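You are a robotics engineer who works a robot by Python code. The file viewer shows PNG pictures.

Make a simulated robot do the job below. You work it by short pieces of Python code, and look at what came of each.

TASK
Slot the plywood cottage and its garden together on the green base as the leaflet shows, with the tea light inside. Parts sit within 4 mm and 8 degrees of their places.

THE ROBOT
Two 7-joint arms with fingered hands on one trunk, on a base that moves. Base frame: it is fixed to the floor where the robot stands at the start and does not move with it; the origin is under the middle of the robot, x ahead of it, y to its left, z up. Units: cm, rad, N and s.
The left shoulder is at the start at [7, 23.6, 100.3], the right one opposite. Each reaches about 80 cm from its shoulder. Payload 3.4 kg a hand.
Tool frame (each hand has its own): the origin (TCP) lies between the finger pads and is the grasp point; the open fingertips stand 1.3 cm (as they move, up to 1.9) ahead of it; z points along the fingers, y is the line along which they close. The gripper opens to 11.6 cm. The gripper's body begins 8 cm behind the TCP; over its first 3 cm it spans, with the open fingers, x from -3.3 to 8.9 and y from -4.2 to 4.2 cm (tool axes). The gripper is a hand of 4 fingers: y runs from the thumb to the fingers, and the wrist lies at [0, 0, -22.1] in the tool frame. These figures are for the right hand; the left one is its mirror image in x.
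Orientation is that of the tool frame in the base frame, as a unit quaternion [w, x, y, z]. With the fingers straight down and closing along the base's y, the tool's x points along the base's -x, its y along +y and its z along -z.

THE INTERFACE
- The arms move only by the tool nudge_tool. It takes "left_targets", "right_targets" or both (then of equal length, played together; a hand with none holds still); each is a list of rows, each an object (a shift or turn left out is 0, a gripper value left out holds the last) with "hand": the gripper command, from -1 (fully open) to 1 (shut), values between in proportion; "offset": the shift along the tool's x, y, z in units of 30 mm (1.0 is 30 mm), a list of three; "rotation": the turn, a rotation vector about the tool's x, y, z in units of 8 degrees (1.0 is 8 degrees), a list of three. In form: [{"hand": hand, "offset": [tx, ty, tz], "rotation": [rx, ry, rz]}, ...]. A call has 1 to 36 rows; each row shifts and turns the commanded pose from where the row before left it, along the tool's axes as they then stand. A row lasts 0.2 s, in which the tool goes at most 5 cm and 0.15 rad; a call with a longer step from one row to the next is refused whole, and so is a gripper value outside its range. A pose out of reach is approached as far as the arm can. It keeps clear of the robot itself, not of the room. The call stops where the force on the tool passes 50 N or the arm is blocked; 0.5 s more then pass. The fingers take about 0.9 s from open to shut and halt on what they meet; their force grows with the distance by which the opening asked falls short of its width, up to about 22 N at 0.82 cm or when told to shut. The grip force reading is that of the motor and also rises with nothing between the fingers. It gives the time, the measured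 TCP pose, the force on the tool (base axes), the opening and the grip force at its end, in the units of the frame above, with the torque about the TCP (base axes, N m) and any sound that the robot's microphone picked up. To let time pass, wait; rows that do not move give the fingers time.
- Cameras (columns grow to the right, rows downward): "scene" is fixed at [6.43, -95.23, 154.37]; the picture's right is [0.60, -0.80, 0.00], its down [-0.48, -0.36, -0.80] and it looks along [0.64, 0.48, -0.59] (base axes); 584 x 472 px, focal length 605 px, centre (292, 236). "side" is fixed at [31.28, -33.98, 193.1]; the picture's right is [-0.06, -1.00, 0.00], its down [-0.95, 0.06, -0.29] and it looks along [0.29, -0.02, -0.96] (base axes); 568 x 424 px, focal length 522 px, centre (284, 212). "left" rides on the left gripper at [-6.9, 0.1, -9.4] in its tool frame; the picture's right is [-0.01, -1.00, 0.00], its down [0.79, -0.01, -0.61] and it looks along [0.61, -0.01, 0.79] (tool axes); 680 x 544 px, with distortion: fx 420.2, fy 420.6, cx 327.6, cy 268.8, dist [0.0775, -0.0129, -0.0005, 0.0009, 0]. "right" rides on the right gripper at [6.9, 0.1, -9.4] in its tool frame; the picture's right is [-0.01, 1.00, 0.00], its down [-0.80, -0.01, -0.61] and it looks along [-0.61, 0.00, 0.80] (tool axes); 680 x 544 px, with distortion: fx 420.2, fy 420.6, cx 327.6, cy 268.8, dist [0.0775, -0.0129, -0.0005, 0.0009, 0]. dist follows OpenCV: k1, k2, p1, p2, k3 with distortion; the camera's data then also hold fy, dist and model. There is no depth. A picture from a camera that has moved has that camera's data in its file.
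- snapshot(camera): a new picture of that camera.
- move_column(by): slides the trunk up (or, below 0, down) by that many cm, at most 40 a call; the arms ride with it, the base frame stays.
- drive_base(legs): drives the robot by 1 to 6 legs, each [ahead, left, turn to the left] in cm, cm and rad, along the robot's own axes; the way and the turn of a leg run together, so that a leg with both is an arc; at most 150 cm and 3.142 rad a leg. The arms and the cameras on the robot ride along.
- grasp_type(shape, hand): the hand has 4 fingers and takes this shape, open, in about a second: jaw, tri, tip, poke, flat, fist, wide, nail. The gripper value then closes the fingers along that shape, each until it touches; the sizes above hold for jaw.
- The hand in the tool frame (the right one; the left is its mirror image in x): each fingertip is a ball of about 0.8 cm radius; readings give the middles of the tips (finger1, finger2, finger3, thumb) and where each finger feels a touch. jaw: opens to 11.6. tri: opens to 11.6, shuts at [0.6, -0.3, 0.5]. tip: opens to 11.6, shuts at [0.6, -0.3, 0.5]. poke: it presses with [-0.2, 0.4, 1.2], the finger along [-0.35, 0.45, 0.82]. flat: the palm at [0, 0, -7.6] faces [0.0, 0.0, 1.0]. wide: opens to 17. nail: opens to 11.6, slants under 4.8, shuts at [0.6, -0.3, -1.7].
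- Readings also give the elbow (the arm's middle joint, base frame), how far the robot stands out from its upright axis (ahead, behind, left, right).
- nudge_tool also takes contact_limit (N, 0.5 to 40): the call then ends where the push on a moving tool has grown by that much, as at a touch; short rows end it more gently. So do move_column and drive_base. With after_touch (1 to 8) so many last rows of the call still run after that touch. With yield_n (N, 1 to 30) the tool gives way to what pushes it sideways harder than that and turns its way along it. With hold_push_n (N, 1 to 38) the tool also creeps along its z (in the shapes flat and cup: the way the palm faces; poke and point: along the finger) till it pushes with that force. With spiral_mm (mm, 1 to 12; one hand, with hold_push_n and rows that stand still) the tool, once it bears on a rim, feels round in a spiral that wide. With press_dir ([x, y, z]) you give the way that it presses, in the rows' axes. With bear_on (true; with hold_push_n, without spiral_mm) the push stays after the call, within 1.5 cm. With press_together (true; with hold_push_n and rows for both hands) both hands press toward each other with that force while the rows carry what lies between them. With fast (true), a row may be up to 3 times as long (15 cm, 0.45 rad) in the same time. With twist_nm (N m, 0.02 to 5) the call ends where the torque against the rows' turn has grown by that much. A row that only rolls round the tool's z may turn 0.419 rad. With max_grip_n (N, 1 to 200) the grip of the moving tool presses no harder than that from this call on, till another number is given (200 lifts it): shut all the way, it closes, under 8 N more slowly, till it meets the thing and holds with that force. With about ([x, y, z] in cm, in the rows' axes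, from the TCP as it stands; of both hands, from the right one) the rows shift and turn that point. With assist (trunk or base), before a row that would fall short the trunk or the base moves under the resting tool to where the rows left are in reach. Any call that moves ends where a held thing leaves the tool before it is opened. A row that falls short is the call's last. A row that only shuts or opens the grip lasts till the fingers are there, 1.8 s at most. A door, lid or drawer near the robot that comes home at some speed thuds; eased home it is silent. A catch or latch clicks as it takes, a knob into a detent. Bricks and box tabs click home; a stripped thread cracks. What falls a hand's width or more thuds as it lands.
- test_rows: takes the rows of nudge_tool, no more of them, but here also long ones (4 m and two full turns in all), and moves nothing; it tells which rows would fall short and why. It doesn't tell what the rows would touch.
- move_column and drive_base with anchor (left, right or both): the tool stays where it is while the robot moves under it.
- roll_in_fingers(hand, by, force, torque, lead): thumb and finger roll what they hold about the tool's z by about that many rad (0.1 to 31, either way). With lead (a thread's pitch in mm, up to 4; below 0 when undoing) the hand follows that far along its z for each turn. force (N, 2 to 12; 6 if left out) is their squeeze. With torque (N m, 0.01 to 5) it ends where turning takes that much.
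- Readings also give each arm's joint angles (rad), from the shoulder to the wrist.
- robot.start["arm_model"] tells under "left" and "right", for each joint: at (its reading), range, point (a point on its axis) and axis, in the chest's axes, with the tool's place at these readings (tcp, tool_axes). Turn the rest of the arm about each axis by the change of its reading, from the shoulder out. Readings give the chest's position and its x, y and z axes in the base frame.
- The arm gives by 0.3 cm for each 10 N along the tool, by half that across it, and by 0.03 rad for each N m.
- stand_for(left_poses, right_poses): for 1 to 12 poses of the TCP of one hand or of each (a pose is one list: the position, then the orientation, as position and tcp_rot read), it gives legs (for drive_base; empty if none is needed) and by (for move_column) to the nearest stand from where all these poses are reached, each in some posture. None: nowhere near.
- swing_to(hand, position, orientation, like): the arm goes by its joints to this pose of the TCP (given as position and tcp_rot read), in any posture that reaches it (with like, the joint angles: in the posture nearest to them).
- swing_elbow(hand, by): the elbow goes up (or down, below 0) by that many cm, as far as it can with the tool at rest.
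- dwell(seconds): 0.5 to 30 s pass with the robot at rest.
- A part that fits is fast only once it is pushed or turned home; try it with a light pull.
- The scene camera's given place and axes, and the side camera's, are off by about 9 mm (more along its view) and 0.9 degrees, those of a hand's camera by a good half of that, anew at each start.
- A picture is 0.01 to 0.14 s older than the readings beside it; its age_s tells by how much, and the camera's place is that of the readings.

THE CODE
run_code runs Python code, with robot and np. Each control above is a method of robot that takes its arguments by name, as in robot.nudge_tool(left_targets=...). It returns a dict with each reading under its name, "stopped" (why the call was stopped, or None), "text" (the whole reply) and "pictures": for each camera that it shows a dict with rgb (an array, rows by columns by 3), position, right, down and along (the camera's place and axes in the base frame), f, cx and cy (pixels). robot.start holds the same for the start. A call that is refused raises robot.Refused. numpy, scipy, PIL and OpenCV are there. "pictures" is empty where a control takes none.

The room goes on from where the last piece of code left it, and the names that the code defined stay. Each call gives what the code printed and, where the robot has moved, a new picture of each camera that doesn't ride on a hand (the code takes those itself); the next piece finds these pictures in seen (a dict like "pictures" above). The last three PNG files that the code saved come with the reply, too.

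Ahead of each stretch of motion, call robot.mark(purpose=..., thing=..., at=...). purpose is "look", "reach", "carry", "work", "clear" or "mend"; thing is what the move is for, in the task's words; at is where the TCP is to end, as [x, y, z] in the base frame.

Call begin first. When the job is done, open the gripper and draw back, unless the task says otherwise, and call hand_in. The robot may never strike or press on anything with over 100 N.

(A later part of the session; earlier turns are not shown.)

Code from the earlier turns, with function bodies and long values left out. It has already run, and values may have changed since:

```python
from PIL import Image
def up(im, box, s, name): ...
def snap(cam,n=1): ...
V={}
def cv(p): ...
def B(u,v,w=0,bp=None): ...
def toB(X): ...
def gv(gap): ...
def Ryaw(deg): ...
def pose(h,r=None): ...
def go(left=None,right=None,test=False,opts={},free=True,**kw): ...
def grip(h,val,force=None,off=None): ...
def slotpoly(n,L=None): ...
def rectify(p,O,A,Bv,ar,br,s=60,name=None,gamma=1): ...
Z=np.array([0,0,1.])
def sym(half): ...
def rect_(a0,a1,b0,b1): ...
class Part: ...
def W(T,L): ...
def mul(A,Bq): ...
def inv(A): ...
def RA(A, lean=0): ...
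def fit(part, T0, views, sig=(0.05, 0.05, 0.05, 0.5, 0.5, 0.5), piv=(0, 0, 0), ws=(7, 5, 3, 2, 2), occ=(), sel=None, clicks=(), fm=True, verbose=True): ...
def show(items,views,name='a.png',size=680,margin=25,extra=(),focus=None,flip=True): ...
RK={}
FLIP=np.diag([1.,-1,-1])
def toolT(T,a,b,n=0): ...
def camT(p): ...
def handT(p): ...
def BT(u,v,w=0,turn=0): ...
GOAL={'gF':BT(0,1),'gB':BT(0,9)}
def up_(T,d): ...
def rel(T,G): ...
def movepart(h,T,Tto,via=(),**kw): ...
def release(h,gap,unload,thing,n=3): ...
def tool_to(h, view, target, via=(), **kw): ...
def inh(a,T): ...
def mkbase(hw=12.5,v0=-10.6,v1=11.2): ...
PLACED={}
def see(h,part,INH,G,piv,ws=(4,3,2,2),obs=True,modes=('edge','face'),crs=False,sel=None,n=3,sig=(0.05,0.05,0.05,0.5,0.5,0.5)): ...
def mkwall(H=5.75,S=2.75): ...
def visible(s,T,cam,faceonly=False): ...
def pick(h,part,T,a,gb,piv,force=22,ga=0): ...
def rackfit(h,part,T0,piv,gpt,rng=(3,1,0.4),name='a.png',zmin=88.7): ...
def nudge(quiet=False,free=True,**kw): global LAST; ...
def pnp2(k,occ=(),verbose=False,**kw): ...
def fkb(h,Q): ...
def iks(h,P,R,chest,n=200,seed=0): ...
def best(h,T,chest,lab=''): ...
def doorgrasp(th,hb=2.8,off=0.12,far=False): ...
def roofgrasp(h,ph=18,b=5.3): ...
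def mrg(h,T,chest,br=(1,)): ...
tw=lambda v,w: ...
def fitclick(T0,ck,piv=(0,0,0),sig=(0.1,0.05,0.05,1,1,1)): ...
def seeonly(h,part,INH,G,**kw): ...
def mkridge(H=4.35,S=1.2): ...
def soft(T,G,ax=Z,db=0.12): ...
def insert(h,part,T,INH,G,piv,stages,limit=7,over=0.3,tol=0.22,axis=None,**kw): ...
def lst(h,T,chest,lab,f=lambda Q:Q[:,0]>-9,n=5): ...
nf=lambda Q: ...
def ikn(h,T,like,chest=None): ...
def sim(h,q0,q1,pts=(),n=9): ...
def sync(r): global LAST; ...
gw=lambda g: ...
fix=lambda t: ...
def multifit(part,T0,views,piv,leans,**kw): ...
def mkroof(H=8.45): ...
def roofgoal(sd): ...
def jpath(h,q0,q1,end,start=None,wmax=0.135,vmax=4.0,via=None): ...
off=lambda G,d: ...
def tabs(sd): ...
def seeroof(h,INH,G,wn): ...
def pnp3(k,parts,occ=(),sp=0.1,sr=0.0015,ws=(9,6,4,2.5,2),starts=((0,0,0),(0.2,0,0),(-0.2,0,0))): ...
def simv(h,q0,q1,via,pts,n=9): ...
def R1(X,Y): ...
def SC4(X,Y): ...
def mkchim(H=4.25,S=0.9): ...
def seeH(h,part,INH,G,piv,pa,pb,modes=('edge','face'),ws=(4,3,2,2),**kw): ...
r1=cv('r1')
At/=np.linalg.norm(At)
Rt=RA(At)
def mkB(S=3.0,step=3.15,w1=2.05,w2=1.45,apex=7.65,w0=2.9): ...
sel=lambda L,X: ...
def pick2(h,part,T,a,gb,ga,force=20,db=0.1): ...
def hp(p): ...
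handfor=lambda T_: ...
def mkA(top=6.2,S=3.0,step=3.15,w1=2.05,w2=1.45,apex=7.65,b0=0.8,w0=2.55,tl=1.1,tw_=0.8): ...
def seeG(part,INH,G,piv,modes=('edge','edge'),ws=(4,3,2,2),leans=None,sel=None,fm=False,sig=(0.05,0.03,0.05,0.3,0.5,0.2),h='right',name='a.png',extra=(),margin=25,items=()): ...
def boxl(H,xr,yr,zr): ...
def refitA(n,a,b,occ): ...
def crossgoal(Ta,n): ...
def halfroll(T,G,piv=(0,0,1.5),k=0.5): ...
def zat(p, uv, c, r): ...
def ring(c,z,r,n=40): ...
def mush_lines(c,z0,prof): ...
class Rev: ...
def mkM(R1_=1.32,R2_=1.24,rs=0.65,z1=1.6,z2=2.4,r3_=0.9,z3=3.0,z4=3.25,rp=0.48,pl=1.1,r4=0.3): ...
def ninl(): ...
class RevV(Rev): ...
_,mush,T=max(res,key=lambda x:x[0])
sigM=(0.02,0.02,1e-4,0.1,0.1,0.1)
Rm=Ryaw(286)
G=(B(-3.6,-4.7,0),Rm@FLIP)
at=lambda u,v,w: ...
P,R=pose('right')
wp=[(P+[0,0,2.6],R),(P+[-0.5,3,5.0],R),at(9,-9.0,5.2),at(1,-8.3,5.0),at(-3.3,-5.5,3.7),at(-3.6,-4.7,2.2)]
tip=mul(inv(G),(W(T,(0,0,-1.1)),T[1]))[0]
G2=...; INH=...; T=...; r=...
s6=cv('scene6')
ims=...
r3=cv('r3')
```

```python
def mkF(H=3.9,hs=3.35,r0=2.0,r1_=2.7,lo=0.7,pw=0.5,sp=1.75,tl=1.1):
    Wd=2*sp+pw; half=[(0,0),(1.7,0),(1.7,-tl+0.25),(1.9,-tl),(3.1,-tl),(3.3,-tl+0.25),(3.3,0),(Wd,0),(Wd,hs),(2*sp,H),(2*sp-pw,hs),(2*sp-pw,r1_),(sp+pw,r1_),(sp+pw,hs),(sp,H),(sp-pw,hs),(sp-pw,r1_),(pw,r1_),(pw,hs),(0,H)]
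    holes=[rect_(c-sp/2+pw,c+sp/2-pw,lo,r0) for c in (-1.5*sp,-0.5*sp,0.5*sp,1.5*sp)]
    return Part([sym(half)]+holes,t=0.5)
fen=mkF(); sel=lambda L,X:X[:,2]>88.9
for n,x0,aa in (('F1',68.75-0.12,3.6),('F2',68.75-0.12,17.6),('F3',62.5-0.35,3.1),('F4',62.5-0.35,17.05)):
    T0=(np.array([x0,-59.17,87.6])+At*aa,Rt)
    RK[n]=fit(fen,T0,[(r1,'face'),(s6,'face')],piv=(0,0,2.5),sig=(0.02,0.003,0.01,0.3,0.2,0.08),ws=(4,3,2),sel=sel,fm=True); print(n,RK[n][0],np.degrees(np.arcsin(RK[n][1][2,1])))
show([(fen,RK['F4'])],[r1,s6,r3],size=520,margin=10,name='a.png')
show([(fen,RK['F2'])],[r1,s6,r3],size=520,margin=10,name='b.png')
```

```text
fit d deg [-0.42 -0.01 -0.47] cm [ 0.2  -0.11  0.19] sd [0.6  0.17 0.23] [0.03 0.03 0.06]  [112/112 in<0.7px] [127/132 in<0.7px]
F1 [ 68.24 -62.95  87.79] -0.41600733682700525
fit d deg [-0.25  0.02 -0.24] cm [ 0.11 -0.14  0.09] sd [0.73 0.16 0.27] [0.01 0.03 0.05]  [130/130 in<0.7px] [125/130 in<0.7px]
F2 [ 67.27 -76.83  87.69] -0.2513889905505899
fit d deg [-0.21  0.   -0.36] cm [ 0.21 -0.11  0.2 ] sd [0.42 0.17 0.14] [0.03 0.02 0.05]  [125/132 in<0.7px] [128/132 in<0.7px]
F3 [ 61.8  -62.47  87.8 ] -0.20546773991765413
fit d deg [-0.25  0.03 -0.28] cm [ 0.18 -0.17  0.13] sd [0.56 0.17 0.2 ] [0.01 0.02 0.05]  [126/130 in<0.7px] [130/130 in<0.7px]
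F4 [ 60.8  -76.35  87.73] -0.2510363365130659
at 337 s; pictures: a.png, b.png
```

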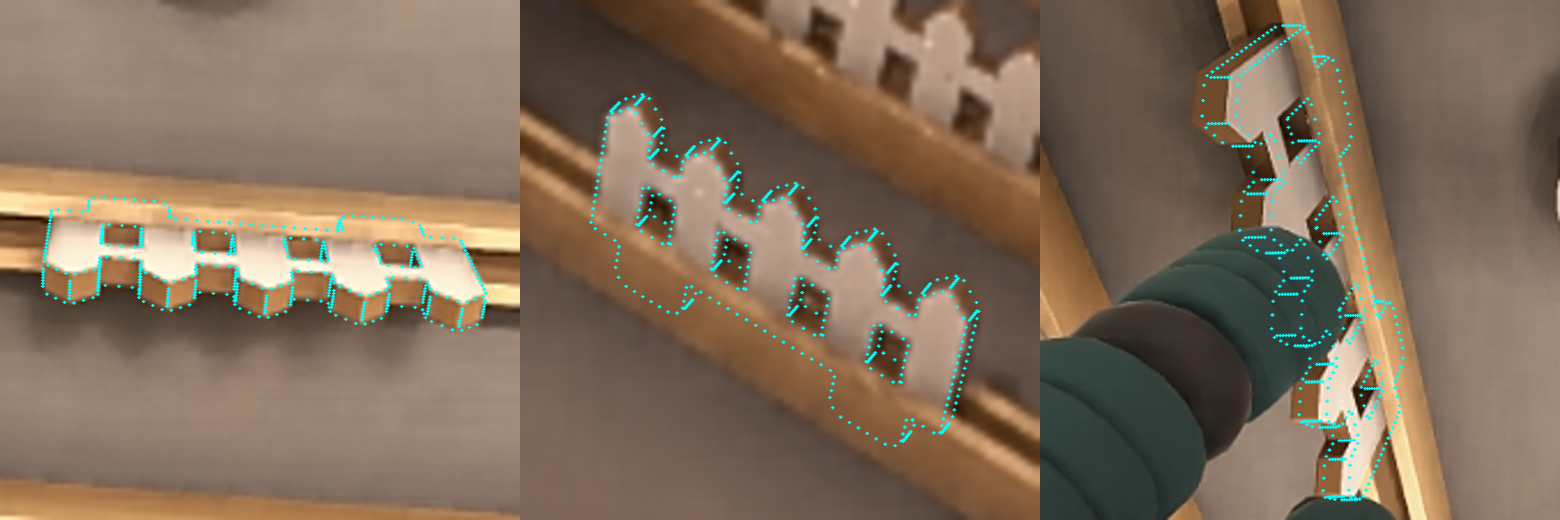

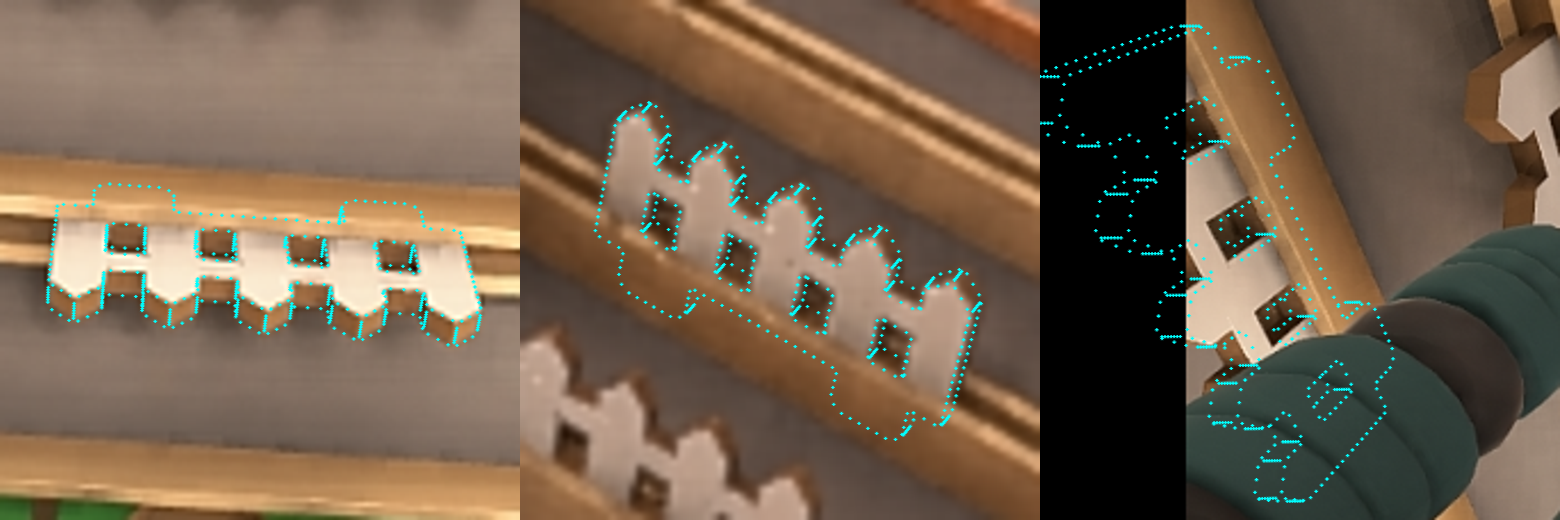

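```python
fen=mkF(H=4.0,hs=3.45,r0=2.1,r1_=2.8)
for n in('F1','F2','F3','F4'): RK[n]=(np.r_[RK[n][0][:2]+[0.12,-0.03],87.62],RA(RK[n][1][:,0]))
release('right',3.9,0.0,"second mushroom",n=3)
P,R=pose('right'); Tg=toolT(RK['F3'],0,3.05)
wp=[(P+[0,0,4.0],R),(B(-1,-9.0,8.2),Ryaw(275),gv(3.2)),(B(10,-9.3,9.2),Ryaw(225)),(Tg[0]+[-1.5,2,6.0],Tg[1]),(Tg[0]+[0,0,3.3],Tg[1])]
go(right=wp,test=True)
robot.mark(purpose="reach",thing="first fence",at=list(Tg[0]))
r=go(right=wp)
V['ob']=snap('left',4); b=pnp2('ob',[]); V['side3']=snap('side',3); d3=cv('side3')
m_=Rev(mush.p); Tt=fit(m_,GOAL['mL'],[(b,'edge'),(d3,'edge')],piv=(0,0,0),sig=(0.03,0.03,1e-4,0.03,0.03,0.2),ws=(3,2),fm=False,sel=lambda L,X:L[:,2]>0.1); rel(Tt,GOAL['mL'])
show([(m_,GOAL['mL'])],[b,d3],size=500,margin=20,name='a.png')
T1,a=rackfit('right',fen,RK['F3'],(0,0,2.5),(0,0,3.05),name='b.png'); print(T1[0])
```

```text
19 every row is in reach
right fingertips at the last pose, as now bent (base frame): [[58.8, -64.4, 93.4], [59.2, -60.6, 93.4], [64.7, -61.1, 93.4], [64.4, -64.9, 93.5]]
t=343.5 right P=[61.75, -62.38, 93.83] F=[-0.4, -0.2, -0.7] gap=3.21 gf=0.0 err=[-0.18  0.08 -0.12] J=[ 1.2  1.2 -1.3  2.  -1.7  1.6  0.9]
fit d deg [ 1.24 -0.19  0.  ] cm [ 0.01  0.01 -0.07] sd [0.93 0.66 0.01] [0.02 0.03 0.03]  [87/97 in<0.7px] [64/64 in<0.7px]
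part vs goal: a,n,b [ 0.01  0.01 -0.07] deg (lean,roll,yaw) [ 1.24 -0.19  0.  ]
coarse [-0.2 -0.5  0. ]
fit d deg [0.68 0.11 0.29] cm [-0.12 -0.   -0.11] sd [0.14 0.1  0.05] [0.01 0.   0.02]  [267/322 in<0.7px]
grasp in tool [-0.11 -0.19  3.22] [ 0.28 -0.   -0.14]
[ 61.95 -62.37  87.51]
at 344 s; pictures: scene, side, a.png, b.png
```

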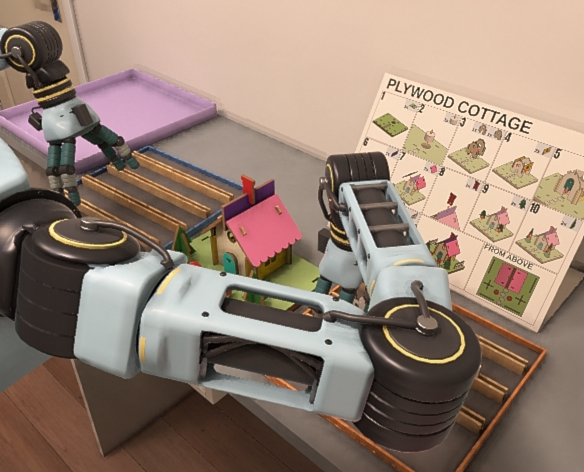

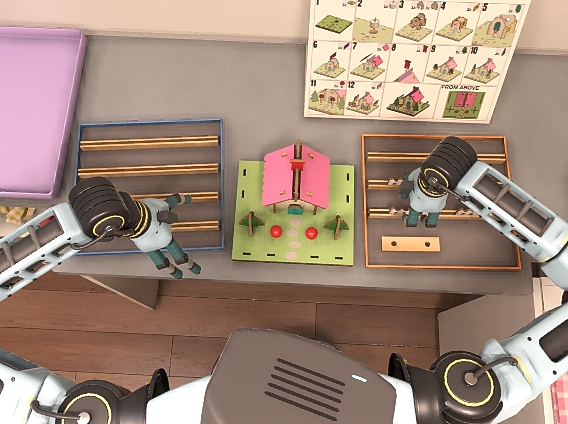

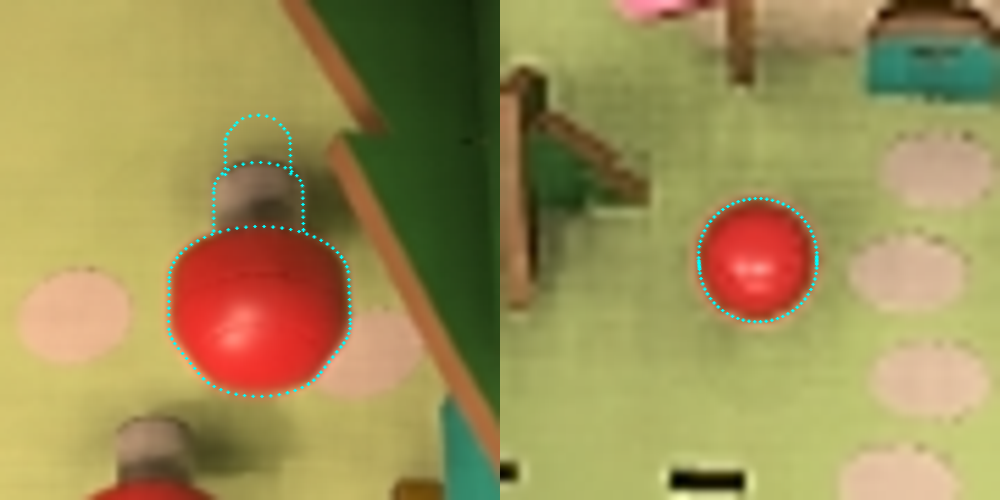

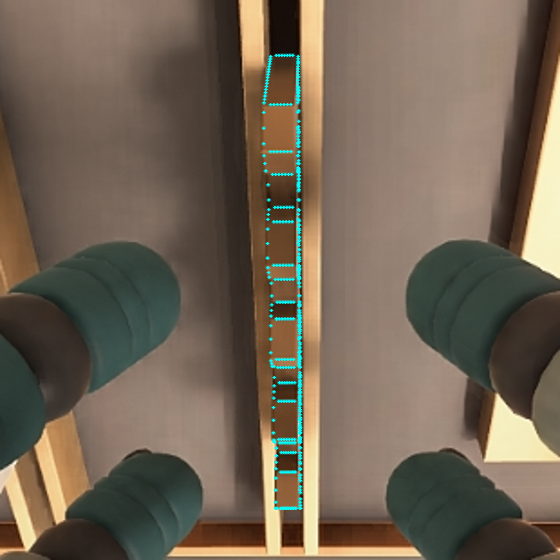

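```python
def pickF(T1,a,gb=3.0):
    a_=pick2('right',fen,T1,a,gb,0.0)
    T2=fit(fen,T1,[(a_,'edge')],piv=(0,0,2.5),sig=(0.01,0.002,0.01,0.3,0.2,0.1),ws=(5,3,2),sel=lambda L,X:X[:,2]>88.6)
    e=mul(inv(handT(a_)),(W(T2,(0,0,gb)),T2[1]))[0]; print('grasp point in tool (refit)',e)
    if np.abs(e).max()>0.4 or abs(e[1])>0.3:
        show([(fen,T2)],[a_],size=560,margin=50,name='b.png'); raise Exception('check')
    r=grip('right',1.0,20); assert r['right_gripper_force']>10, 'no squeeze'
    print(r.get('right_touch'))
    V['g']=snap('right',3); a=cv('g'); T=multifit(fen,T2,[(a,'edge')],(0,0,2.5),[-2,0,2],sig=(0.04,0.002,0.02,0.1,0.2,0.06),ws=(5,3,2),sel=lambda L,X:X[:,2]>88.6)
    I=inh(a,T); show([(fen,T)],[a],size=560,margin=50,name='b.png'); return I
INH=pickF(T1,a)
```

```text
t=345.4 right P=[62.13, -62.65, 90.6] F=[0.3, -0.7, -0.6] gap=3.21 gf=0.0 err=[ 0.01 -0.28 -0.02] J=[ 1.1  1.2 -1.3  2.  -1.8  1.5  0.9]
grasp point in tool [-0.28 -0.03  0.08]
fit d deg [-0.02 -0.03  0.54] cm [ 0.06  0.01 -0.08] sd [0.22 0.09 0.06] [0.01 0.   0.01]  [168/220 in<0.7px]
grasp point in tool (refit) [-0.23 -0.05  0.16]
t=347.3 right P=[62.11, -62.65, 90.59] F=[-0.1, 0.1, 0.0] gap=0.31 gf=20.1 err=[-0.01 -0.21 -0.02] J=[ 1.1  1.2 -1.3  2.  -1.8  1.5  0.9]
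  tips [[1.86, 0.62, 0.36], [-1.89, 0.59, 0.35], [-1.89, -0.8, 0.43], [1.86, -0.81, 0.46]]
[[1.94, 0.06, 0.39], [-1.94, 0.14, 0.4], [-1.96, -0.34, 0.36], [1.93, -0.43, 0.34]]
multifit inliers 178 from lean -2
in hand [-0.25 -0.1   3.08] [-0.12  0.16 -0.03]
at 347 s; pictures: scene, side, b.png
```

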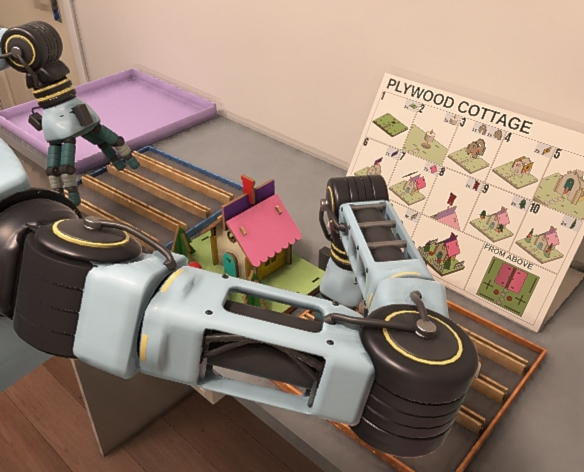

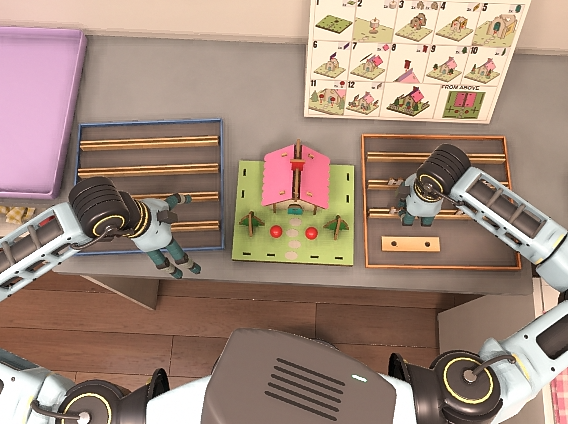

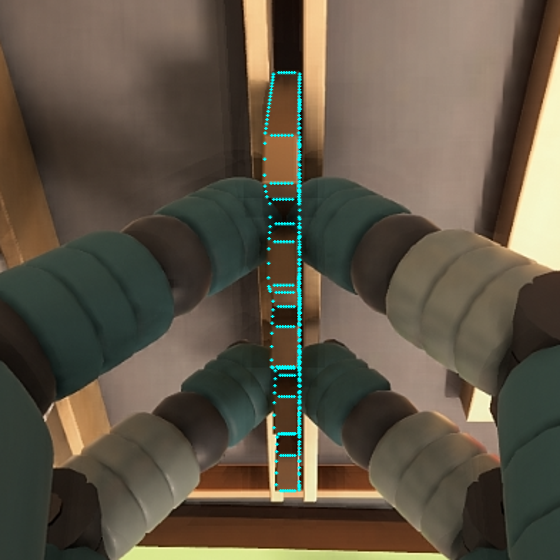

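```python
G=BT(7,-9.2,0,0); GOAL['fFR']=G
P,R=pose('right'); wp=[(P+[0,0,3.6],R),handfor(BT(18,-7.5,4.6)),handfor(BT(8.5,-9.2,3.8)),handfor(up_(G,2.2))]
robot.mark(purpose="carry",thing="first fence",at=list(handfor(G)[0]))
r=go(right=wp)
sigF=(0.03,0.01,0.02,0.2,0.3,0.1)
T,INH,a,b,D=seeG(fen,INH,G,(0,0,2.5),sig=sigF,fm=True,ws=(5,3,2,2),extra=[slotpoly('ff3'),slotpoly('ff4')])
```

```text
t=350.6 right P=[53.4, -45.07, 92.91] F=[-0.3, -0.3, -0.2] gap=0.32 gf=19.9 err=[-0.01 -0.18 -0.24] J=[ 1.2  0.8 -1.4  2.3 -1.8  1.7  1.5]
fit d deg [ 1.39 -0.49 -0.38] cm [0.03 0.01 0.07] sd [0.14 0.06 0.05] [0.   0.   0.01]  [140/187 in<0.7px] [168/237 in<0.7px]
part vs goal: a,n,b [0.2  0.04 2.08] deg (lean,roll,yaw) [ 1.38 -0.31 -0.33]
in hand [-0.2  -0.17  3.01] [1.27 0.64 0.34]
at 351 s; pictures: scene, side, a.png
```

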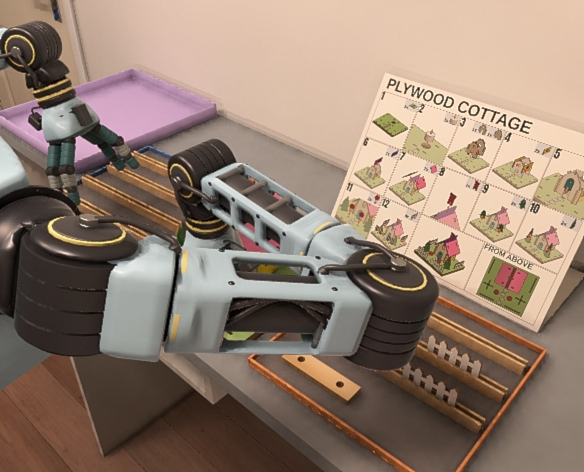

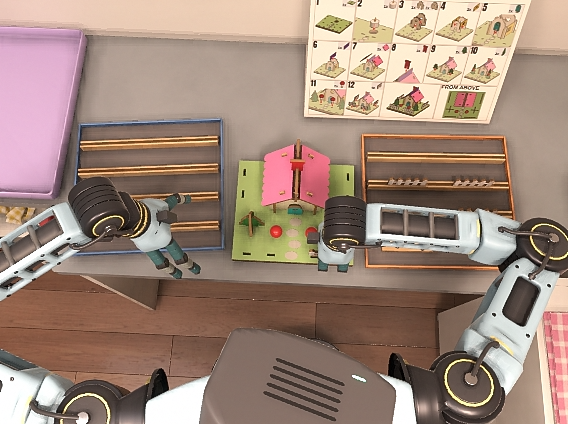

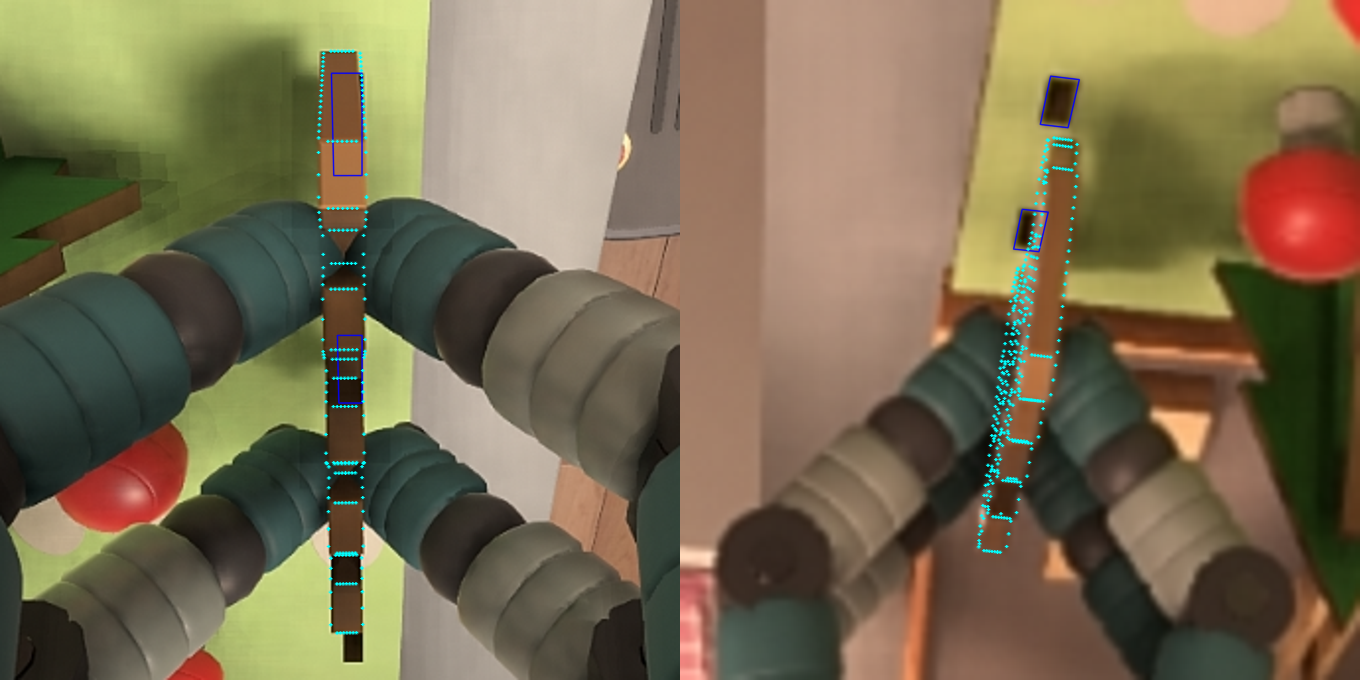

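```python
def insF(T,INH,G,sl,see_=None):
    see_=see_ or (lambda INH,name:seeG(fen,INH,G,(0,0,2.5),sig=sigF,fm=True,ws=(4,3,2,2),extra=[slotpoly(s) for s in sl],name=name))
    G2=soft(T,G,db=0.08); cur=(T[0]-G[0])[2]
    r=movepart('right',T,up_(G2,1.35),via=[up_(G2,(cur+1.35)/2)],v=2.5,acc=1,blend=0.1,opts=dict(contact_limit=3))
    T,INH,a,b,D=see_(INH,'a.png')
    tp=np.array([mul(inv(G),(W(T,(s,0,-1.1)),T[1]))[0] for s in(-2.5,2.5)]); print('tab tips',tp)
    if r['stopped'] or np.abs(tp[:,1]).max()>0.22 or abs(tp[:,0].mean())>0.25: print('NOT inserted'); return T,INH,a,b,D
    G2=soft(T,G,db=0.06)
    r=movepart('right',T,up_(G2,-0.3),via=[up_(G2,min(D[0][2]-0.1,1.2))],v=1.6,acc=1,blend=0.1,opts=dict(contact_limit=6))
    return see_(INH,'b.png')
T,INH,a,b,D=insF(T,INH,G,('ff3','ff4'))
```

```text
t=351.6 right P=[53.38, -44.84, 92.47] F=[-0.4, -0.2, 0.3] gap=0.31 gf=19.7 err=[-0.11 -0.08  0.04] J=[ 1.2  0.8 -1.4  2.3 -1.8  1.6  1.5]
fit d deg [0.63 0.15 0.12] cm [0.   0.01 0.01] sd [0.12 0.07 0.05] [0.   0.   0.01]  [141/187 in<0.7px] [179/231 in<0.7px]
part vs goal: a,n,b [0.06 0.06 1.53] deg (lean,roll,yaw) [ 0.92  0.16 -0.18]
in hand [-0.2  -0.21  3.01] [1.9  0.5  0.21]
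tab tips [[-2.44  0.08  0.43]
 [ 2.56  0.07  0.42]]
t=353.1 right P=[53.41, -44.9, 90.85] F=[0.4, 2.2, 4.0] gap=0.31 gf=20.3 err=[-0.06 -0.12  0.28] J=[ 1.2  0.8 -1.4  2.2 -1.9  1.6  1.5]
fit d deg [ 0.4   0.07 -0.06] cm [-0.    0.    0.01] sd [0.12 0.09 0.05] [0.01 0.   0.01]  [156/185 in<0.7px] [136/173 in<0.7px]
part vs goal: a,n,b [ 0.05 -0.01  0.  ] deg (lean,roll,yaw) [0.3  0.05 0.13]
in hand [-0.21 -0.23  3.  ] [2.3  0.42 0.27]
at 353 s; pictures: scene, side, a.png, b.png
```

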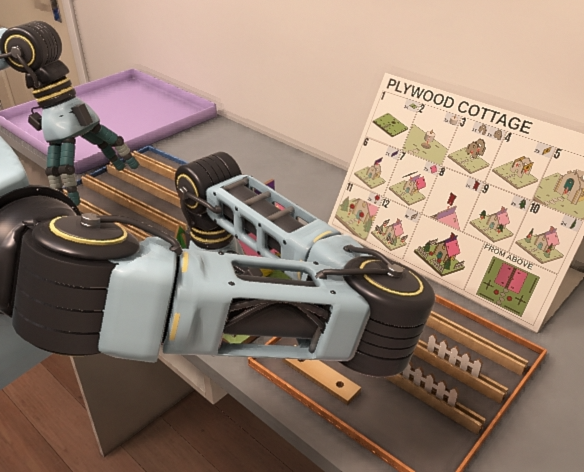

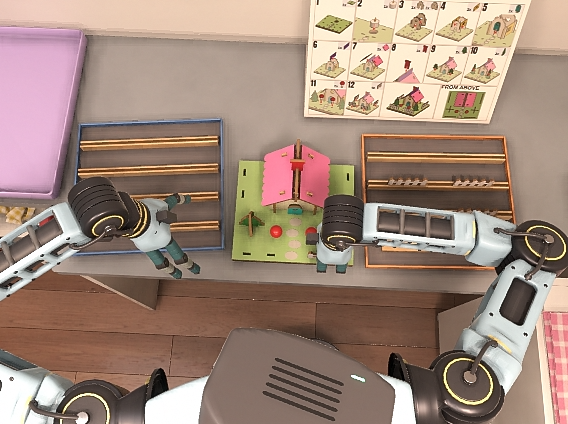

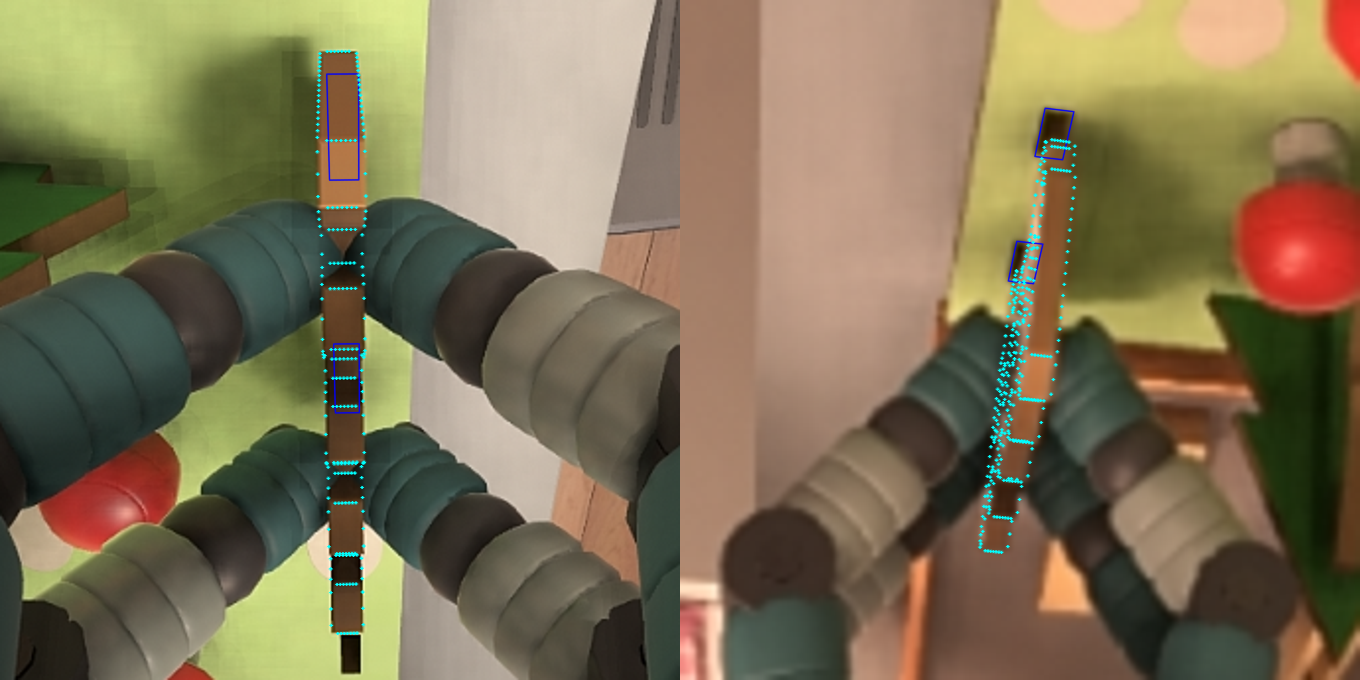

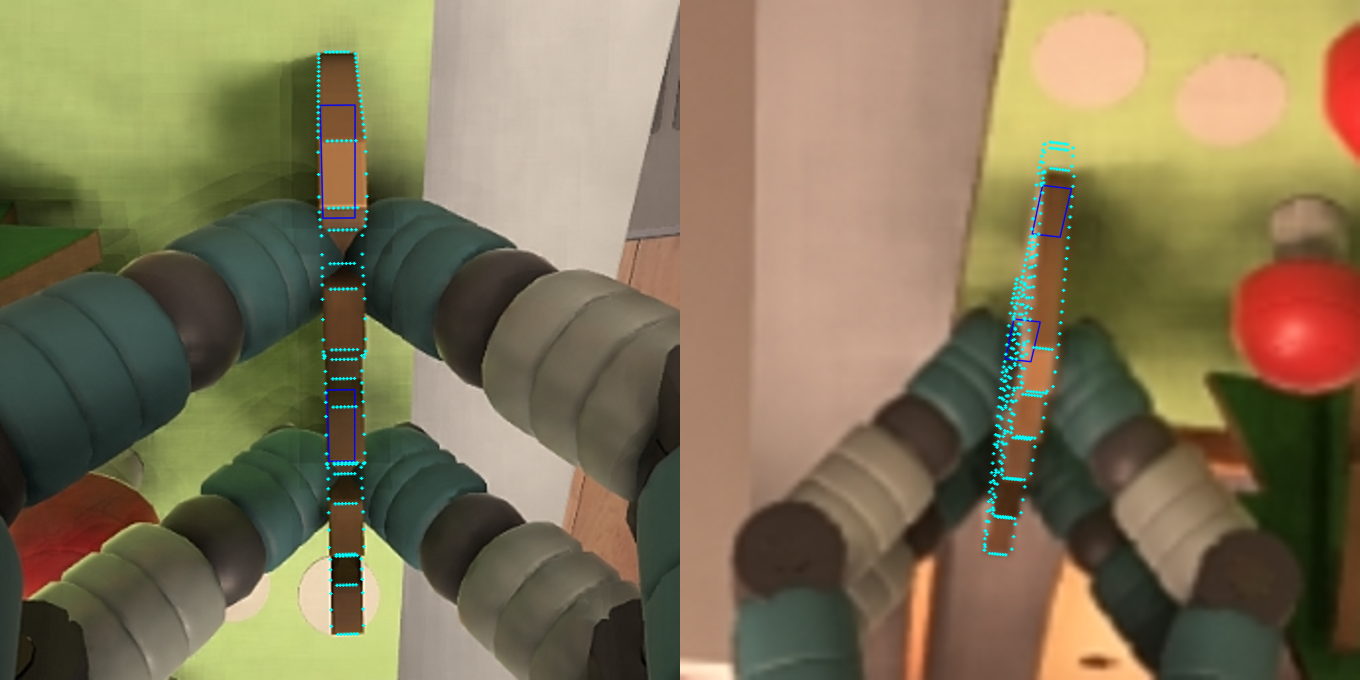

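```python
PLACED['fFR']=(fen,G)
release('right',1.9,0.1,"first fence",n=3)
P,R=pose('right'); Tg=toolT(RK['F4'],-0.1,3.05)
wp=[(P+[0,0,3.8],R),(B(17,-8.6,7.6),R,gv(3.2)),(Tg[0]+[-0.8,2.5,4.4],Tg[1]),(Tg[0]+[0,0,3.3],Tg[1])]
robot.mark(purpose="reach",thing="second fence",at=list(Tg[0]))
r=go(right=wp)
def chk(n,name='a.png',cams=('ob','side3','scene3')):
    V['ob']=snap('left',4); V['side3']=snap('side',4); V['scene3']=snap('scene',4); vs=[pnp2('ob',[]) if c=='ob' else cv(c) for c in cams]; pt,G_=PLACED[n]
    Tt=fit(pt,G_,[(v_,'edge') for v_ in vs],piv=(0,0,0),sig=(0.03,0.02,0.01,0.05,0.04,0.15),ws=(3,2),fm=False,sel=lambda L,X:L[:,2]>0.1,occ=[v_ for k,v_ in PLACED.items() if k!=n]); rel(Tt,G_)
    show([(pt,G_)],vs,size=500,margin=15,name=name)
chk('fFR',cams=('ob','side3'))
T1,a=rackfit('right',fen,RK['F4'],(0,0,2.5),(0,0,3.05),name='b.png'); print(T1[0])
```

```text
t=358.5 right P=[60.77, -76.33, 94.12] F=[0.0, 0.5, 0.0] gap=3.11 gf=0.1 err=[-0.17  0.04  0.14] J=[ 1.1  1.5 -1.2  1.9 -1.6  1.5  0.4]
fit d deg [ 0.71 -0.28  0.15] cm [ 0.08  0.05 -0.05] sd [0.4  0.29 0.18] [0.03 0.02 0.02]  [187/284 in<0.7px] [236/270 in<0.7px]
part vs goal: a,n,b [ 0.08  0.05 -0.05] deg (lean,roll,yaw) [ 0.71 -0.28  0.15]
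coarse [ 0.2 -0.5 -0.1]
fit d deg [0.25 0.13 0.51] cm [-0.14  0.01 -0.06] sd [0.27 0.1  0.12] [0.01 0.01 0.02]  [179/247 in<0.7px]
grasp in tool [ 0.11 -0.08  3.51] [ 0.21  0.04 -0.17]
[ 60.86 -76.22  87.56]
at 358 s; pictures: scene, side, a.png, b.png
```

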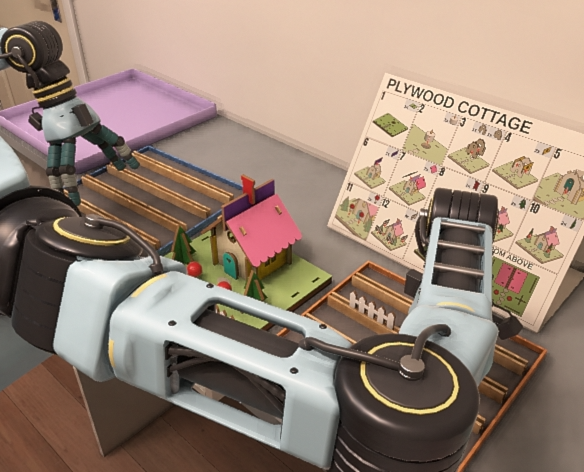

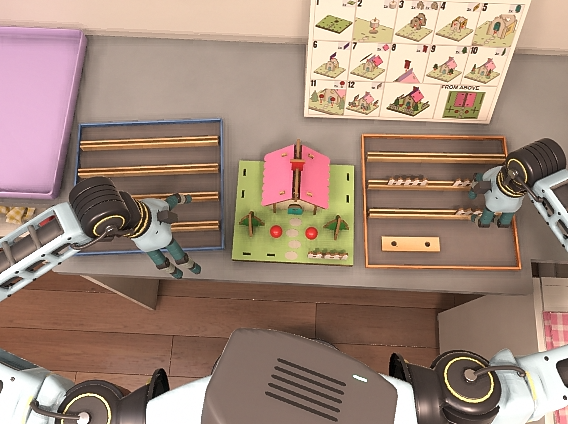

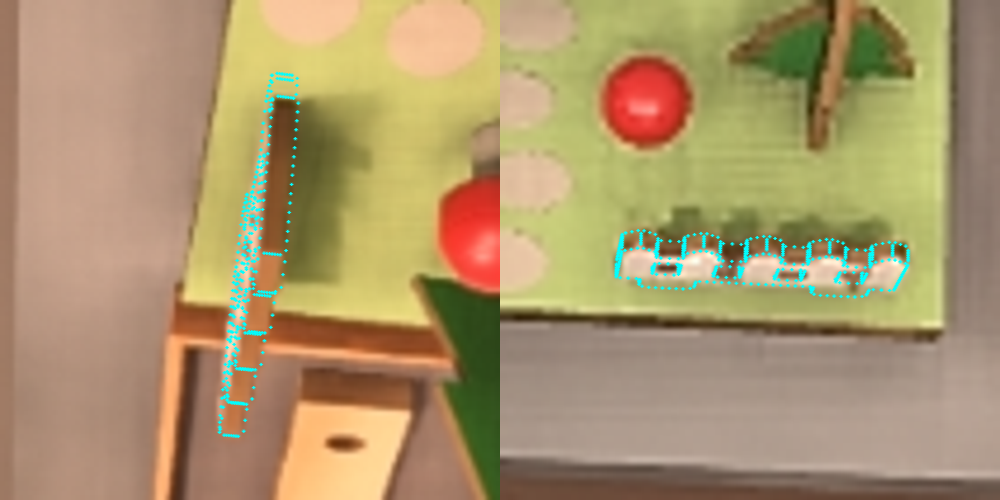

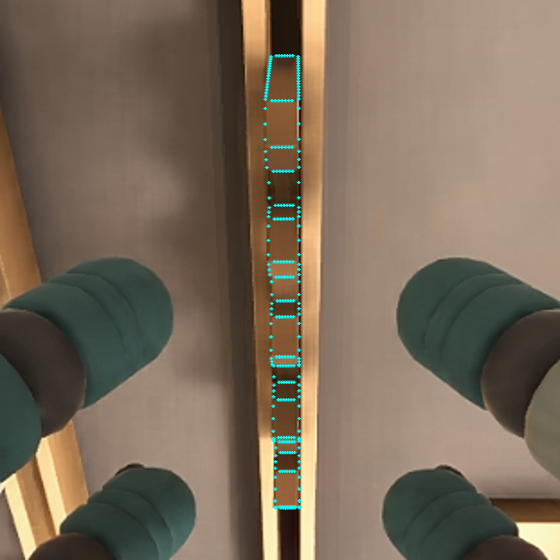

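```python
INH=pickF(T1,a)
G=BT(-7,-9.2,0,0); GOAL['fFL']=G
P,R=pose('right'); wp=[(P+[0,0,3.6],R),handfor(BT(24,-6.5,6.6)),handfor(BT(12,-9.0,6.9)),handfor(BT(-3,-9.2,6.6)),handfor(BT(-6.8,-9.2,4.0)),handfor(up_(G,2.2))]
go(right=wp,test=True)
robot.mark(purpose="carry",thing="second fence",at=list(handfor(G)[0]))
r=go(right=wp)
T,INH,a,b,D=seeG(fen,INH,G,(0,0,2.5),sig=sigF,fm=True,leans=[-1.5,0,1.5,3],ws=(5,3,2,2),extra=[slotpoly('ff1'),slotpoly('ff2')])
```

```text
t=360.6 right P=[61.05, -76.48, 90.48] F=[-0.1, 0.4, -0.9] gap=3.11 gf=0.1 err=[ 0.08 -0.01  0.03] J=[ 1.   1.5 -1.3  1.8 -1.7  1.4  0.4]
grasp point in tool [-0.04  0.17 -0.05]
fit d deg [-0.28 -0.05 -0.13] cm [ 0.11  0.08 -0.04] sd [0.18 0.09 0.05] [0.01 0.   0.01]  [182/225 in<0.7px]
grasp point in tool (refit) [ 0.07  0.08 -0.01]
t=362.4 right P=[61.0, -76.49, 90.44] F=[0.1, -1.2, -0.4] gap=0.16 gf=19.8 err=[ 0.01 -0.02 -0.02] J=[ 1.   1.5 -1.3  1.8 -1.7  1.4  0.4]
  tips [[1.88, 0.9, 0.37], [-1.86, 0.91, 0.37], [-1.97, -0.63, 0.51], [1.97, -0.61, 0.32]]
[[1.86, 0.35, 0.38], [-1.93, 0.33, 0.51], [-1.92, -0.07, 0.52], [1.9, -0.07, 0.28]]
multifit inliers 163 from lean 0
in hand [0.06 0.06 2.85] [1.   0.29 0.48]
16 every row is in reach
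right fingertips at the last pose, as now bent (base frame): [[54.1, -32.4, 92.5], [54.4, -28.7, 92.5], [55.9, -28.8, 92.3], [55.5, -32.6, 92.5]]
t=366.9 right P=[55.55, -30.65, 92.77] F=[-0.4, -0.8, -0.1] gap=0.16 gf=19.9 err=[ 0.37 -0.03 -0.22] J=[ 1.3  0.3 -1.5  1.8 -1.8  1.7  1.7]
multifit inliers 351 from lean -1.5
part vs goal: a,n,b [0.05 0.38 2.03] deg (lean,roll,yaw) [-0.34 -0.61  0.61]
in hand [0.11 0.04 2.81] [ 0.71  0.76 -0.02]
at 367 s; pictures: scene, side, b.png, a.png
```

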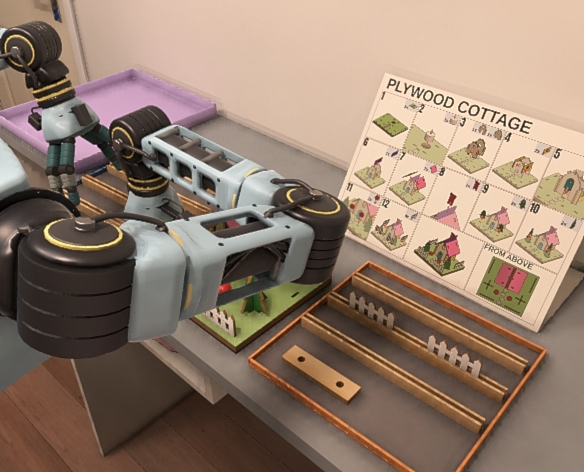

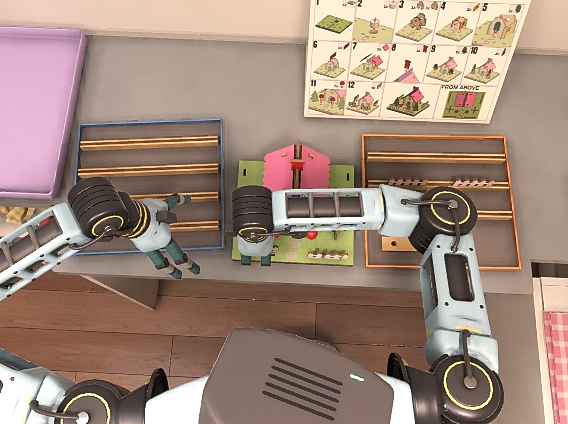

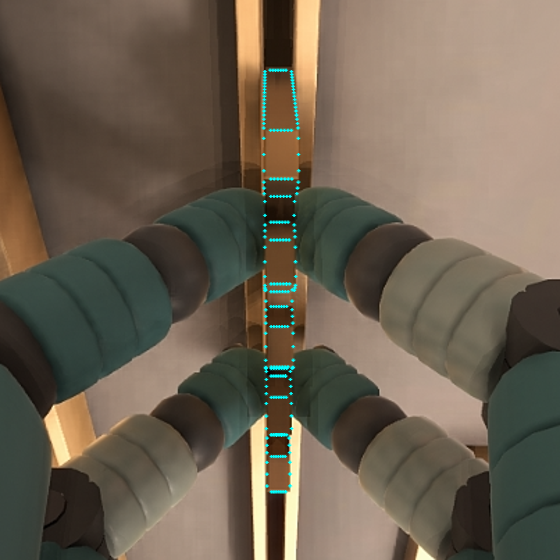

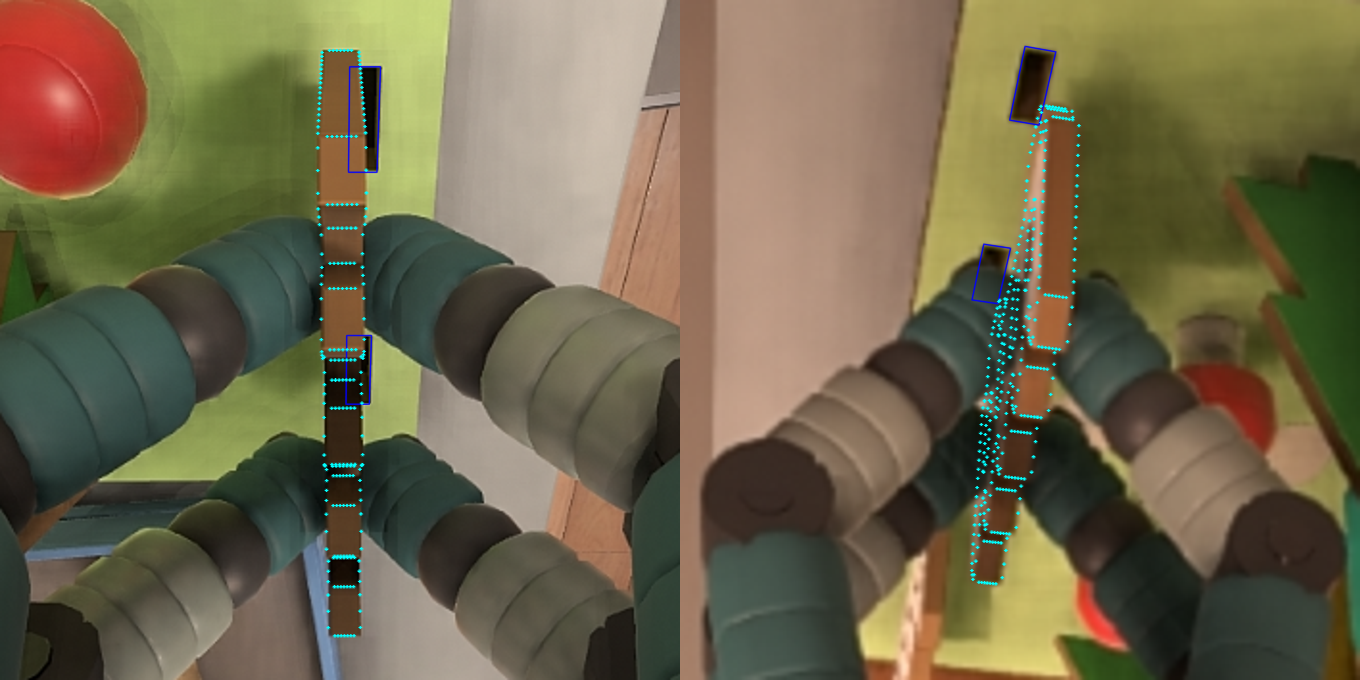

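```python
T,INH,a,b,D=insF(T,INH,G,('ff1','ff2'))
```

```text
t=367.9 right P=[54.86, -30.65, 92.16] F=[-0.5, 1.1, 0.8] gap=0.16 gf=19.5 err=[-0.04  0.02 -0.09] J=[ 1.2  0.3 -1.5  1.9 -1.9  1.7  1.7]
fit d deg [ 0.   -0.05  0.06] cm [0.01 0.   0.02] sd [0.11 0.06 0.04] [0. 0. 0.]  [168/205 in<0.7px] [172/251 in<0.7px]
part vs goal: a,n,b [ 0.09 -0.13  1.51] deg (lean,roll,yaw) [ 0.07 -0.38  0.11]
in hand [0.12 0.04 2.8 ] [ 0.71  0.81 -0.07]
tab tips [[-2.41 -0.13  0.39]
 [ 2.59 -0.12  0.42]]
t=369.3 right P=[54.99, -30.73, 91.74] F=[-0.1, 0.1, 1.4] gap=0.22 gf=19.5 err=[-0.06 -0.09  1.38] J=[ 1.2  0.3 -1.5  1.9 -1.9  1.6  1.7]
STOPPED stopped in row 4 (right hand): the force on the tool changed by as much as was asked; the commanded pose now lies on the row's line, as far along as the tool got
fit d deg [-0.66 -0.38  0.23] cm [-0.01  0.03  0.01] sd [0.1  0.06 0.04] [0. 0. 0.]  [173/204 in<0.7px] [183/239 in<0.7px]
part vs goal: a,n,b [ 0.02 -0.13  1.07] deg (lean,roll,yaw) [-0.67 -0.15 -0.24]
in hand [0.13 0.04 2.79] [ 0.05  1.19 -0.29]
at 369 s; pictures: scene, side, a.png, b.png
```

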